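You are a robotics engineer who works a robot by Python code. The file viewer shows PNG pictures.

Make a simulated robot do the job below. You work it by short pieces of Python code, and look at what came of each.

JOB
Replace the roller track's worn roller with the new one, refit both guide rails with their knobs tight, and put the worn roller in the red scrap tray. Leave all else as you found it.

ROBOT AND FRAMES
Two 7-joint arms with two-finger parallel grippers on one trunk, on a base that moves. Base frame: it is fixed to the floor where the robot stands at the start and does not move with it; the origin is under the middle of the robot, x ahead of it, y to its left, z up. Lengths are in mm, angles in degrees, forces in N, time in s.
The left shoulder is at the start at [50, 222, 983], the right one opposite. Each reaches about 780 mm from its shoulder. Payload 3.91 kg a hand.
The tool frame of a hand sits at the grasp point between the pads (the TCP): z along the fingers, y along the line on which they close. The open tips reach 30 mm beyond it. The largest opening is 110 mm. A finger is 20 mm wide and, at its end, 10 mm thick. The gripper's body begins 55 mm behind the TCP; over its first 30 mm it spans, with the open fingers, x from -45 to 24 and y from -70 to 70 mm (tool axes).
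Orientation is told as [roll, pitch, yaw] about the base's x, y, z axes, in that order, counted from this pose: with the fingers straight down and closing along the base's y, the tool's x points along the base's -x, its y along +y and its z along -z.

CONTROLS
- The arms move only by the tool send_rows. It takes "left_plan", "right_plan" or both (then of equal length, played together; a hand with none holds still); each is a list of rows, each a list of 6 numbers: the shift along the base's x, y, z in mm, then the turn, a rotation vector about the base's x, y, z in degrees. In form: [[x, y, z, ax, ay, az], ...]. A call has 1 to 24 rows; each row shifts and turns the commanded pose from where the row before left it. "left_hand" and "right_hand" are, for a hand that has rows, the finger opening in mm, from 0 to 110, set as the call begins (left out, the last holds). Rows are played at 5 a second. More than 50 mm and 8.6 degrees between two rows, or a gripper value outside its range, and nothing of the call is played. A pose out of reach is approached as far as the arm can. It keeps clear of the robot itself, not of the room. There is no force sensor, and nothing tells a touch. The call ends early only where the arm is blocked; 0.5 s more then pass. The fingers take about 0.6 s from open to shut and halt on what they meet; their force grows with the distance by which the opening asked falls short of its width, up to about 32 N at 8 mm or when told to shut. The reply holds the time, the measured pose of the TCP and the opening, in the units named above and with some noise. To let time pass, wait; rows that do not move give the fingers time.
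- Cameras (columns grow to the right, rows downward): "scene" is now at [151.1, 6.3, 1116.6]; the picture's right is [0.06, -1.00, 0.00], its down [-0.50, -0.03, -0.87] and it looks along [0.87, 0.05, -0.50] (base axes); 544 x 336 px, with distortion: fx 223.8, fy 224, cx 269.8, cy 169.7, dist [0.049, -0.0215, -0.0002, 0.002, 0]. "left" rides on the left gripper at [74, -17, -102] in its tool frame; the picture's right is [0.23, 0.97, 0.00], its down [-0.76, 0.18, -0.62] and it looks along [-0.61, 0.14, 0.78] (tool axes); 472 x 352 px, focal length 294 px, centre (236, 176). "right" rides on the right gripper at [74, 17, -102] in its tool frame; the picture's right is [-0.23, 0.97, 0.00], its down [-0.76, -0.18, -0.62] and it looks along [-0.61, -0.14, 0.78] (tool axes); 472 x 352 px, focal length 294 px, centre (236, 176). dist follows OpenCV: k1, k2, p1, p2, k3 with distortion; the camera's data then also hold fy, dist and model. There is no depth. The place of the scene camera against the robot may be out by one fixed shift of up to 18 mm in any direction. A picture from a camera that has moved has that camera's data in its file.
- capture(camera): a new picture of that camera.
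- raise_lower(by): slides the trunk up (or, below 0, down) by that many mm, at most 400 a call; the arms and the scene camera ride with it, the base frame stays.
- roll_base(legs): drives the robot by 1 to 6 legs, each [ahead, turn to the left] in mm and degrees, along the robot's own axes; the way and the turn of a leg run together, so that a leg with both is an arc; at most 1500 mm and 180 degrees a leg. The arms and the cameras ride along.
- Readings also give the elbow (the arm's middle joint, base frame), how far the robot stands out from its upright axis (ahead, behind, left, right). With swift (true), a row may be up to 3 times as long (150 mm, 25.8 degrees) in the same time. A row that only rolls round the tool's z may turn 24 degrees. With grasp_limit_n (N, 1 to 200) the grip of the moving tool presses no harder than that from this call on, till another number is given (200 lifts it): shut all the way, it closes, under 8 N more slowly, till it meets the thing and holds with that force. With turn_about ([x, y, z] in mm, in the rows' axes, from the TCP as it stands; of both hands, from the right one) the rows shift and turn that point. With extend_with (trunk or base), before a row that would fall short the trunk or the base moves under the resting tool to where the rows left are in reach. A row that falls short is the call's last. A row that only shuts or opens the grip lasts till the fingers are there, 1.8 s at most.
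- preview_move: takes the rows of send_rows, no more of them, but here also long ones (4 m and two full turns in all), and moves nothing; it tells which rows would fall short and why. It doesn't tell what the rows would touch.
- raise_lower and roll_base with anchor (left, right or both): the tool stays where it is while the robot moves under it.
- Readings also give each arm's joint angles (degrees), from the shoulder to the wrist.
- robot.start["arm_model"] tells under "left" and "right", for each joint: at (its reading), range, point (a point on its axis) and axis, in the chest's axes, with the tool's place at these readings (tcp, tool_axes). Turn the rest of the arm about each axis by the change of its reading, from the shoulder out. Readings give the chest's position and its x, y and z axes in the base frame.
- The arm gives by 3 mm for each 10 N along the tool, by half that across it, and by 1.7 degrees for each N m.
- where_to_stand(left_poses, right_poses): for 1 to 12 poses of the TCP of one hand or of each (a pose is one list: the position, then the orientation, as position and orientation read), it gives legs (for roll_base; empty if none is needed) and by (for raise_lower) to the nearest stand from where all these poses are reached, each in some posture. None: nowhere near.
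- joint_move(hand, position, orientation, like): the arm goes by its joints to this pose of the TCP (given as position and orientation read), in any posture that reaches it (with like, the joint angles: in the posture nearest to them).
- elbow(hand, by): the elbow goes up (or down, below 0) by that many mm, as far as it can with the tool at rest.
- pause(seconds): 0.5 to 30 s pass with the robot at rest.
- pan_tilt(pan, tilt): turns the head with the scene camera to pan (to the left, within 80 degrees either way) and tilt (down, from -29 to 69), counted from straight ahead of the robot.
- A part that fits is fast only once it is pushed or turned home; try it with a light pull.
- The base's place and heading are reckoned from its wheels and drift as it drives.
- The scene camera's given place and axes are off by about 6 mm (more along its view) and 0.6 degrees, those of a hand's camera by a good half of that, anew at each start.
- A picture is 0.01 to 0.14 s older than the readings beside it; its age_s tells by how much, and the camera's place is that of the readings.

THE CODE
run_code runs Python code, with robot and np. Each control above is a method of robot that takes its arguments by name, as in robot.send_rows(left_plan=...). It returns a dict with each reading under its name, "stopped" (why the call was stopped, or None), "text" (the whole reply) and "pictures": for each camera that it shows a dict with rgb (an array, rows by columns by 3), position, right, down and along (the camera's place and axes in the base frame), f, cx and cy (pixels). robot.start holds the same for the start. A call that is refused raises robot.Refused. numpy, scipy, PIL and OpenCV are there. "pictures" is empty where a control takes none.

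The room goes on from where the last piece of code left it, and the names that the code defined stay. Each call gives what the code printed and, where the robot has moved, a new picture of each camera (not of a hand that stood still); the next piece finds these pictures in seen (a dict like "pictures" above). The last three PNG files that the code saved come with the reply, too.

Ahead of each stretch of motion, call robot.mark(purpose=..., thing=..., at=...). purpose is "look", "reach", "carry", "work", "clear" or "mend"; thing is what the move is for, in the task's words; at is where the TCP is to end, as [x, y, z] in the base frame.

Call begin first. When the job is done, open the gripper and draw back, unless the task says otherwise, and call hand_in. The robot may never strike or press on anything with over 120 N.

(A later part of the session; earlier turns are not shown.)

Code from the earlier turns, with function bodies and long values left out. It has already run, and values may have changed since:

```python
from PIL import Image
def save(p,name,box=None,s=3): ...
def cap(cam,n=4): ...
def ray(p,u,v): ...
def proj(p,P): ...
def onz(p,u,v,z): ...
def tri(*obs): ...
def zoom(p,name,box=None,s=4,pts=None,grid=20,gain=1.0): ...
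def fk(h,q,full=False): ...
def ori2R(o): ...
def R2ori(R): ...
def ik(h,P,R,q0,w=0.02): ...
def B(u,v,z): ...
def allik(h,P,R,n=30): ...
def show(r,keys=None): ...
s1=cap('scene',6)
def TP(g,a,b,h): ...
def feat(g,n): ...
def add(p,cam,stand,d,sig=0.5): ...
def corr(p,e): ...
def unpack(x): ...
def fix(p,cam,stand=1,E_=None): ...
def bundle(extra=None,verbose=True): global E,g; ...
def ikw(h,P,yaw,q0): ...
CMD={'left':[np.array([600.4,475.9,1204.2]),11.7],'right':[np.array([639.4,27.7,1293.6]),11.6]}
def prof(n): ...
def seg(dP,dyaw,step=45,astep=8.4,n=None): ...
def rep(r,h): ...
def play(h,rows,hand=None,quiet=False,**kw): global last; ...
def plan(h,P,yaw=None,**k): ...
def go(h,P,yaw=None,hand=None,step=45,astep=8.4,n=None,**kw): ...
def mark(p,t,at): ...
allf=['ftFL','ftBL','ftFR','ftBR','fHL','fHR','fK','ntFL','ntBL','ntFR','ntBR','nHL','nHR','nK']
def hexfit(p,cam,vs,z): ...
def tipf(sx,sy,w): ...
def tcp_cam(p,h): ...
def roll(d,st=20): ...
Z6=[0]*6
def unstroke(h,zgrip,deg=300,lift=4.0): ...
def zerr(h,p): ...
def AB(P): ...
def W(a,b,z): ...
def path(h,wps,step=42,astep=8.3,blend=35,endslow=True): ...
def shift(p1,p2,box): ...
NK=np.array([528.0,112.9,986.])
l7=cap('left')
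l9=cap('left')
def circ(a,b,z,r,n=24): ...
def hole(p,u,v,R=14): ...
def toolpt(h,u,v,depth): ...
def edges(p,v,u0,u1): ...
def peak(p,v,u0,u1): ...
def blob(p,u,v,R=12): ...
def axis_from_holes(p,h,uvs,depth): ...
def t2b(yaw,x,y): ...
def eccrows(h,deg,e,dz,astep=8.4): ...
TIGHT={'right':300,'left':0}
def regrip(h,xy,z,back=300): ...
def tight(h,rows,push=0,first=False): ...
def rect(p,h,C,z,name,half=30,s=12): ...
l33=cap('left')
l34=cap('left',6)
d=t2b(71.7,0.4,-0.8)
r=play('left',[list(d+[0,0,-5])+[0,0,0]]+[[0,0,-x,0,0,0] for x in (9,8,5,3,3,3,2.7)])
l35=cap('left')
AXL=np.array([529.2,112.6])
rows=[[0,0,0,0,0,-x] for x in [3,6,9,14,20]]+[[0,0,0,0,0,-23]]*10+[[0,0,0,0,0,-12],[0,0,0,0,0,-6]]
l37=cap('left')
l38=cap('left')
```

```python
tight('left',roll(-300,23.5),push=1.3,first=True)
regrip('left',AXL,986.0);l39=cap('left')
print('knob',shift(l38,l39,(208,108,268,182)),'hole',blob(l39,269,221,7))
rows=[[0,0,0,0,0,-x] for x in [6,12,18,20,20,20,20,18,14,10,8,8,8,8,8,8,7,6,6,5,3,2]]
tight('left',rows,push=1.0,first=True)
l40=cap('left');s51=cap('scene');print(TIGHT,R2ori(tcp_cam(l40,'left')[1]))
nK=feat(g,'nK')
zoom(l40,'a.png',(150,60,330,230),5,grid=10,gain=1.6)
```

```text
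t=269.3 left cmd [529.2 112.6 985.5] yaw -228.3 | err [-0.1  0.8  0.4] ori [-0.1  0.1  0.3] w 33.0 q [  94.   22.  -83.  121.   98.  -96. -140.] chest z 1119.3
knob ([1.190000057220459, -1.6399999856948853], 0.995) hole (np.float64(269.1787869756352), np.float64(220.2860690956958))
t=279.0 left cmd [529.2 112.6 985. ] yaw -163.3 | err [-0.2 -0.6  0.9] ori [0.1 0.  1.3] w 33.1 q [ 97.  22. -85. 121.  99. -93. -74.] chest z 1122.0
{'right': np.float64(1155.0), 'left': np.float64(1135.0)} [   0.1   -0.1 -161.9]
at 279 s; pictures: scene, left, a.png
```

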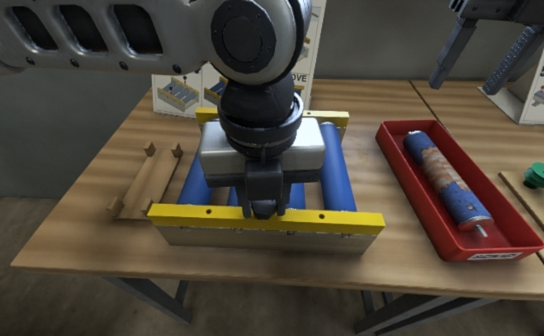

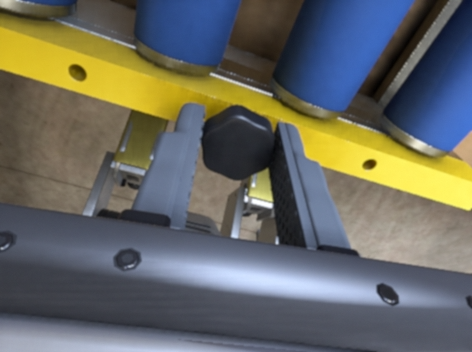

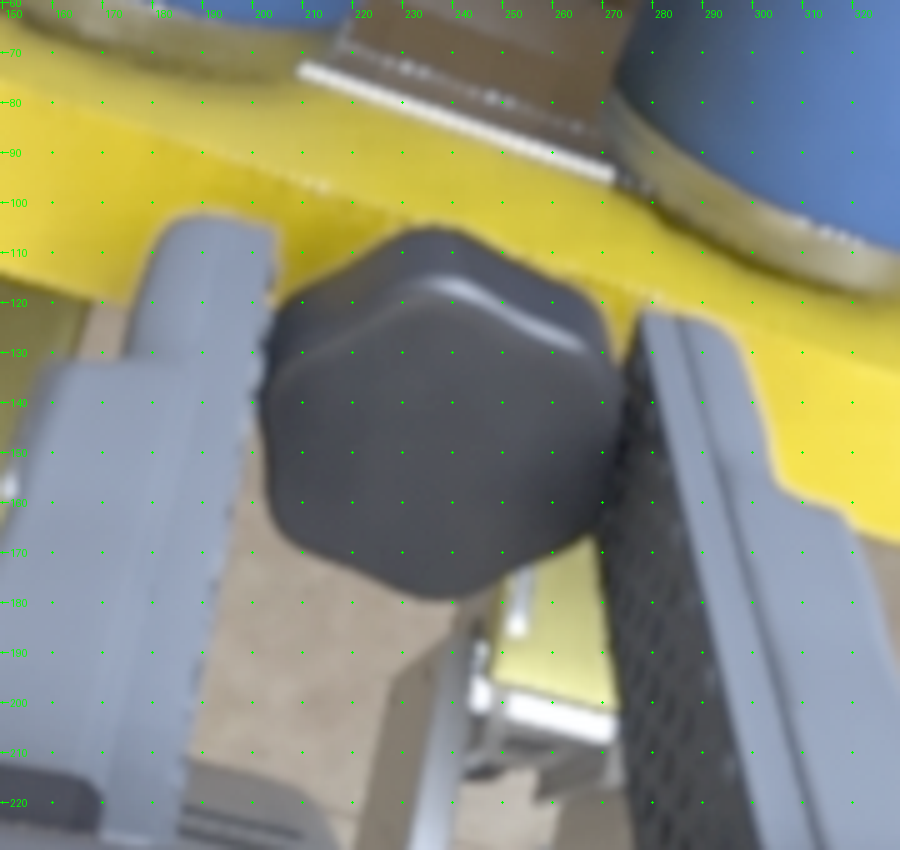

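```python
tight('left',roll(-15,6))
l41=cap('left')
Image.fromarray(np.hstack([rect(p,'left',nK,971,'',s=10) for p in (l40,l41)])).save('a.png')
```

```text
t=280.2 left cmd [529.2 112.6 985. ] yaw -178.3 | err [-0.1 -0.7  0.9] ori [0.1 0.1 1.5] w 33.1 q [ 96.  22. -84. 121.  99. -94. -89.] chest z 1122.0
at 280 s; pictures: scene, left, a.png
```

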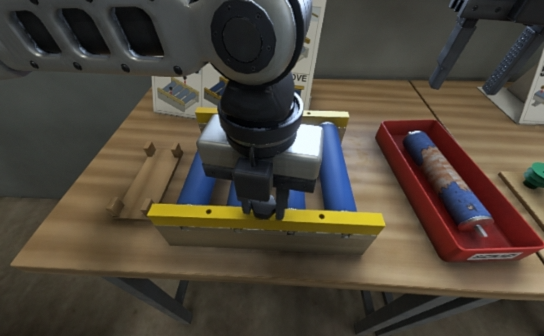

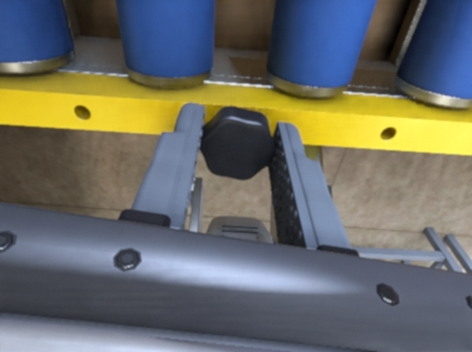

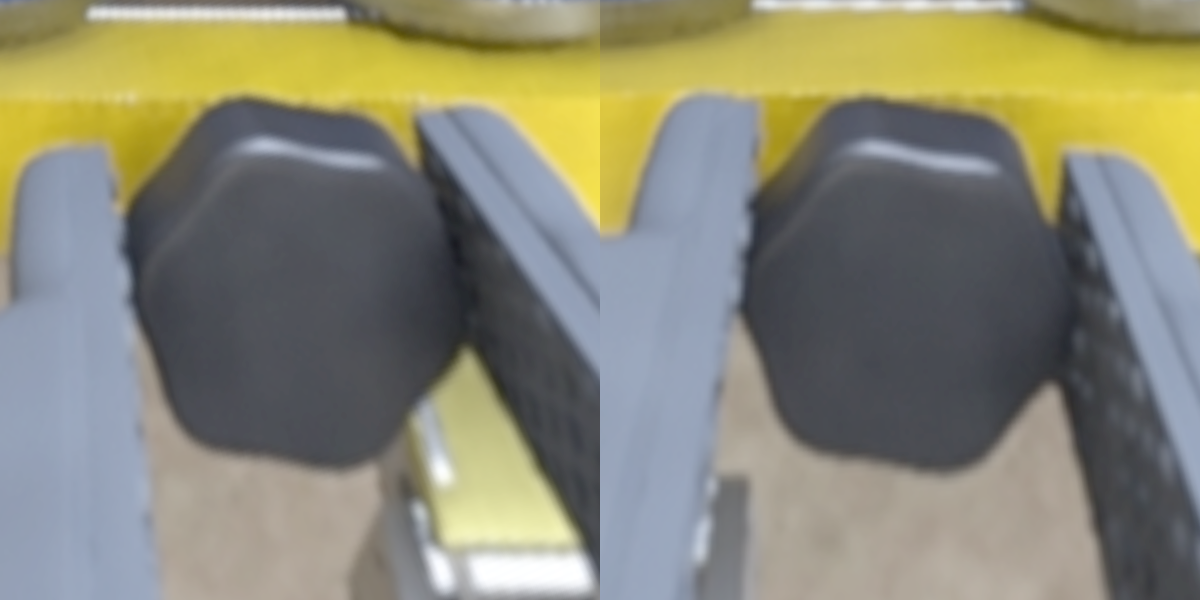

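```python
mark('clear','near guide rail knob',W(-40,290,1100))
play('left',[Z6],hand=55,quiet=True)
r=play('left',path('left',[(np.r_[AXL,1075],-178.3),(W(-40,290,1100),-140)],blend=40))
s52=cap('scene',8)
a=Image.fromarray(s1['rgb']).resize((1360,840),Image.BICUBIC);b=Image.fromarray(s52['rgb']).resize((1360,840),Image.BICUBIC)
Image.fromarray(np.vstack([np.array(a)[100:720],np.array(b)[100:720]])).save('a.png')
zoom(fix(s52,'scene'),'b.png',(140,85,400,265),6,grid=0,pts=[feat(g,n) for n in allf+['nbFL','nbFR']])
for n,bx in [('tray',(372,115,440,140)),('tray front',(435,235,544,265)),('sheet',(150,20,300,90)),('cradle',(170,140,186,160)),('frame',(155,222,380,258)),('near knob',(248,188,280,222)),('far knob',(260,92,284,116)),('other kit',(495,160,544,230))]: print(n,shift(s1,s52,bx))
```

```text
t=283.8 left cmd [ 550.2  413.4 1100. ] yaw -140.0 | err [-3.2  0.3 -0.7] ori [0.1 0.  0. ] w 55.0 q [ 111.   66.  -84.  106.  106. -112. -109.] chest z 1123.5
tray ([-0.14000000059604645, -0.1899999976158142], 0.815)
tray front ([-0.6600000262260437, 0.1599999964237213], 0.842)
sheet ([0.10999999940395355, 0.3400000035762787], 0.991)
cradle ([1.8200000524520874, -1.3200000524520874], 0.616)
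frame ([0.15000000596046448, -0.18000000715255737], 0.971)
near knob ([0.41999998688697815, 0.10999999940395355], 0.937)
far knob ([0.03999999910593033, 0.25], 0.988)
other kit ([-0.1899999976158142, 0.44999998807907104], 0.992)
at 284 s; pictures: scene, left, a.png, b.png
```

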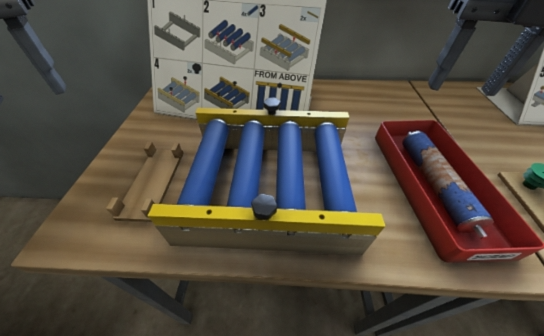

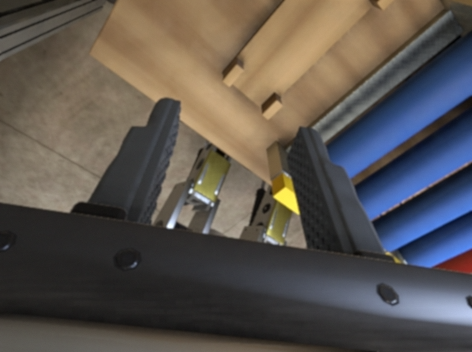

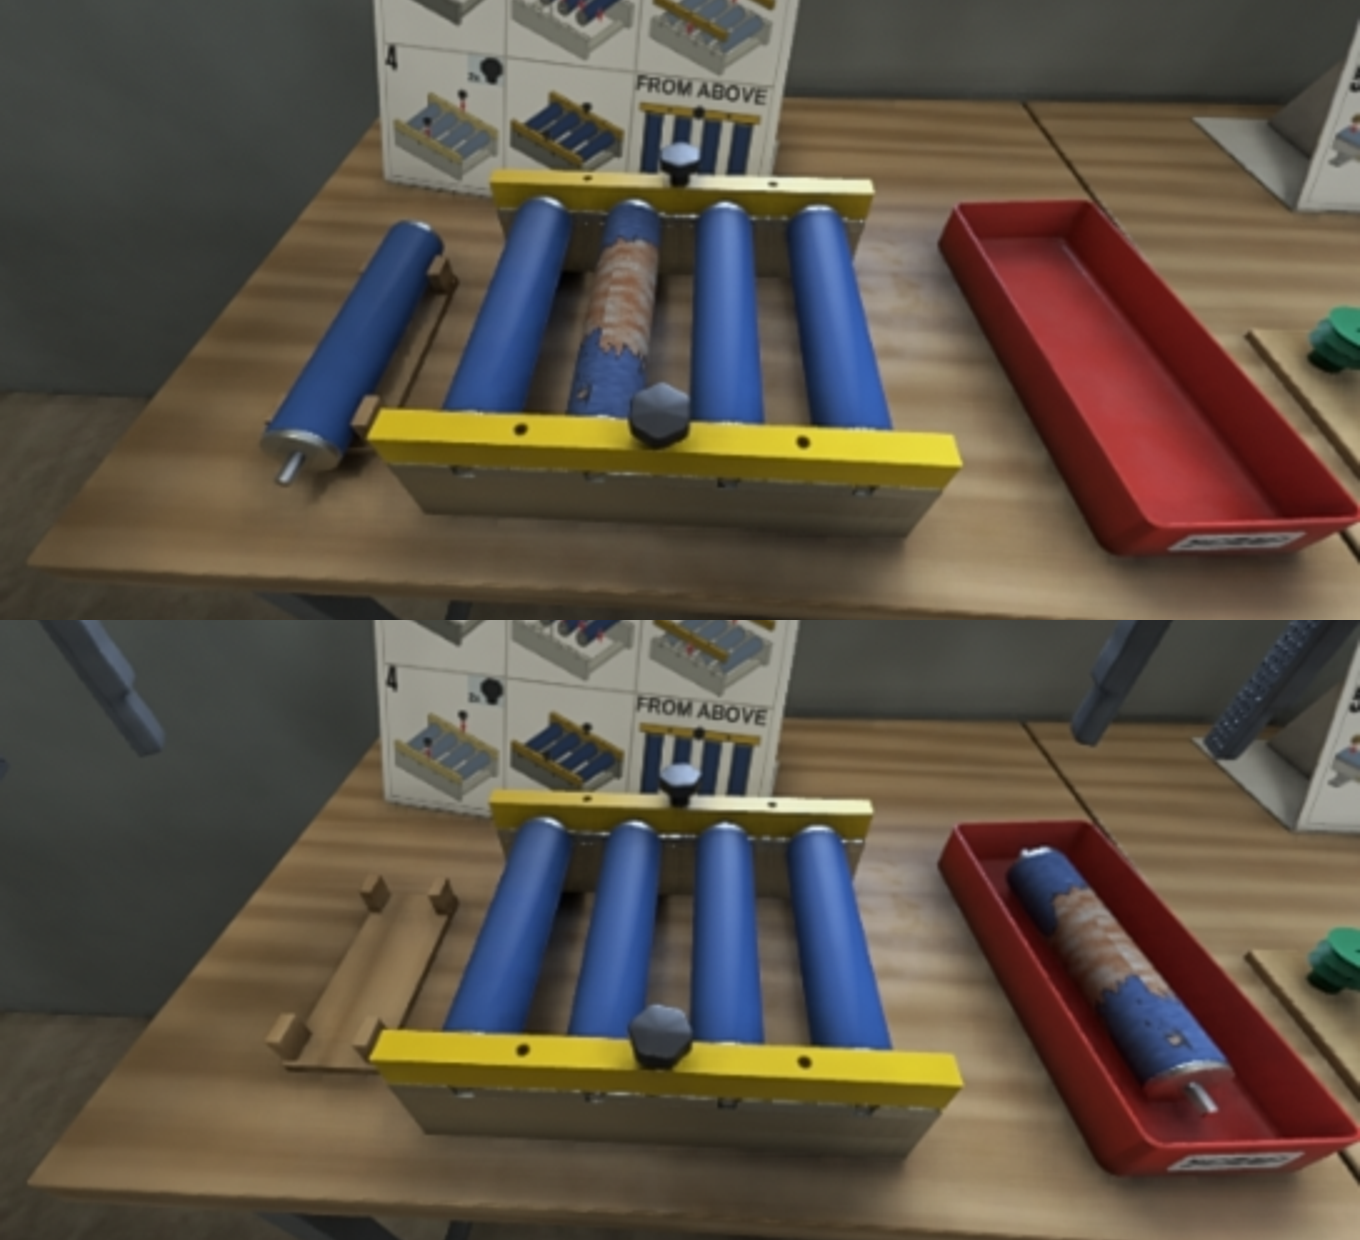

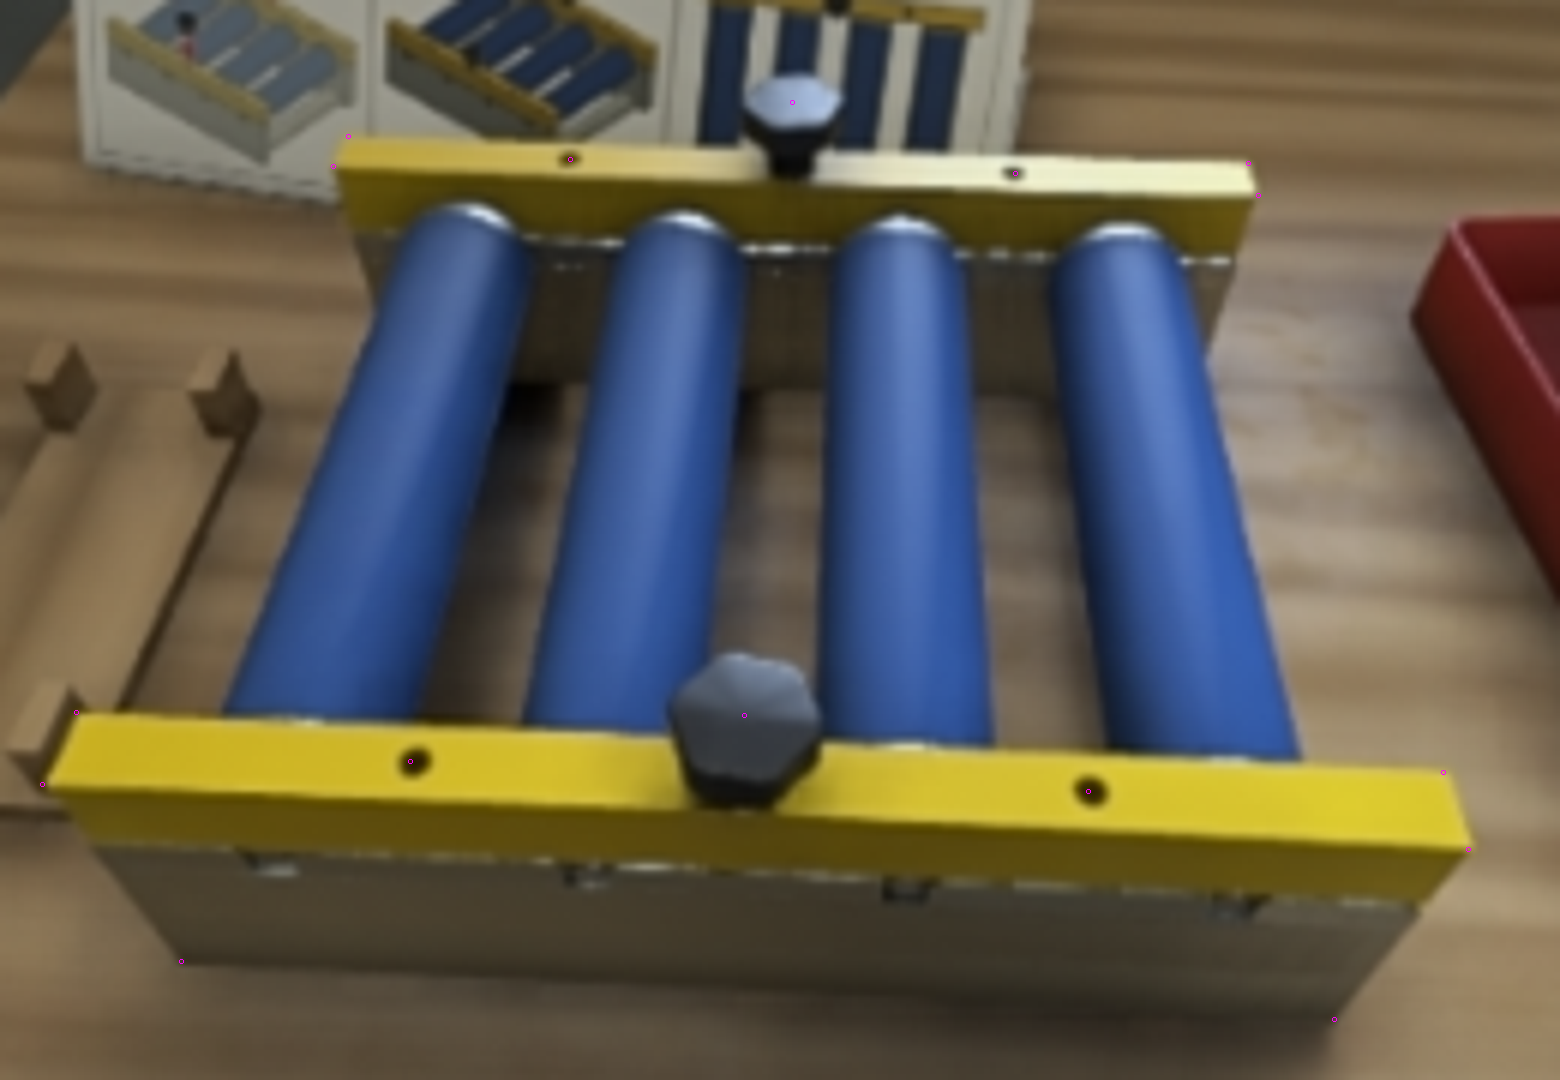

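Request:
hand_in()

```text
Handed in.
```

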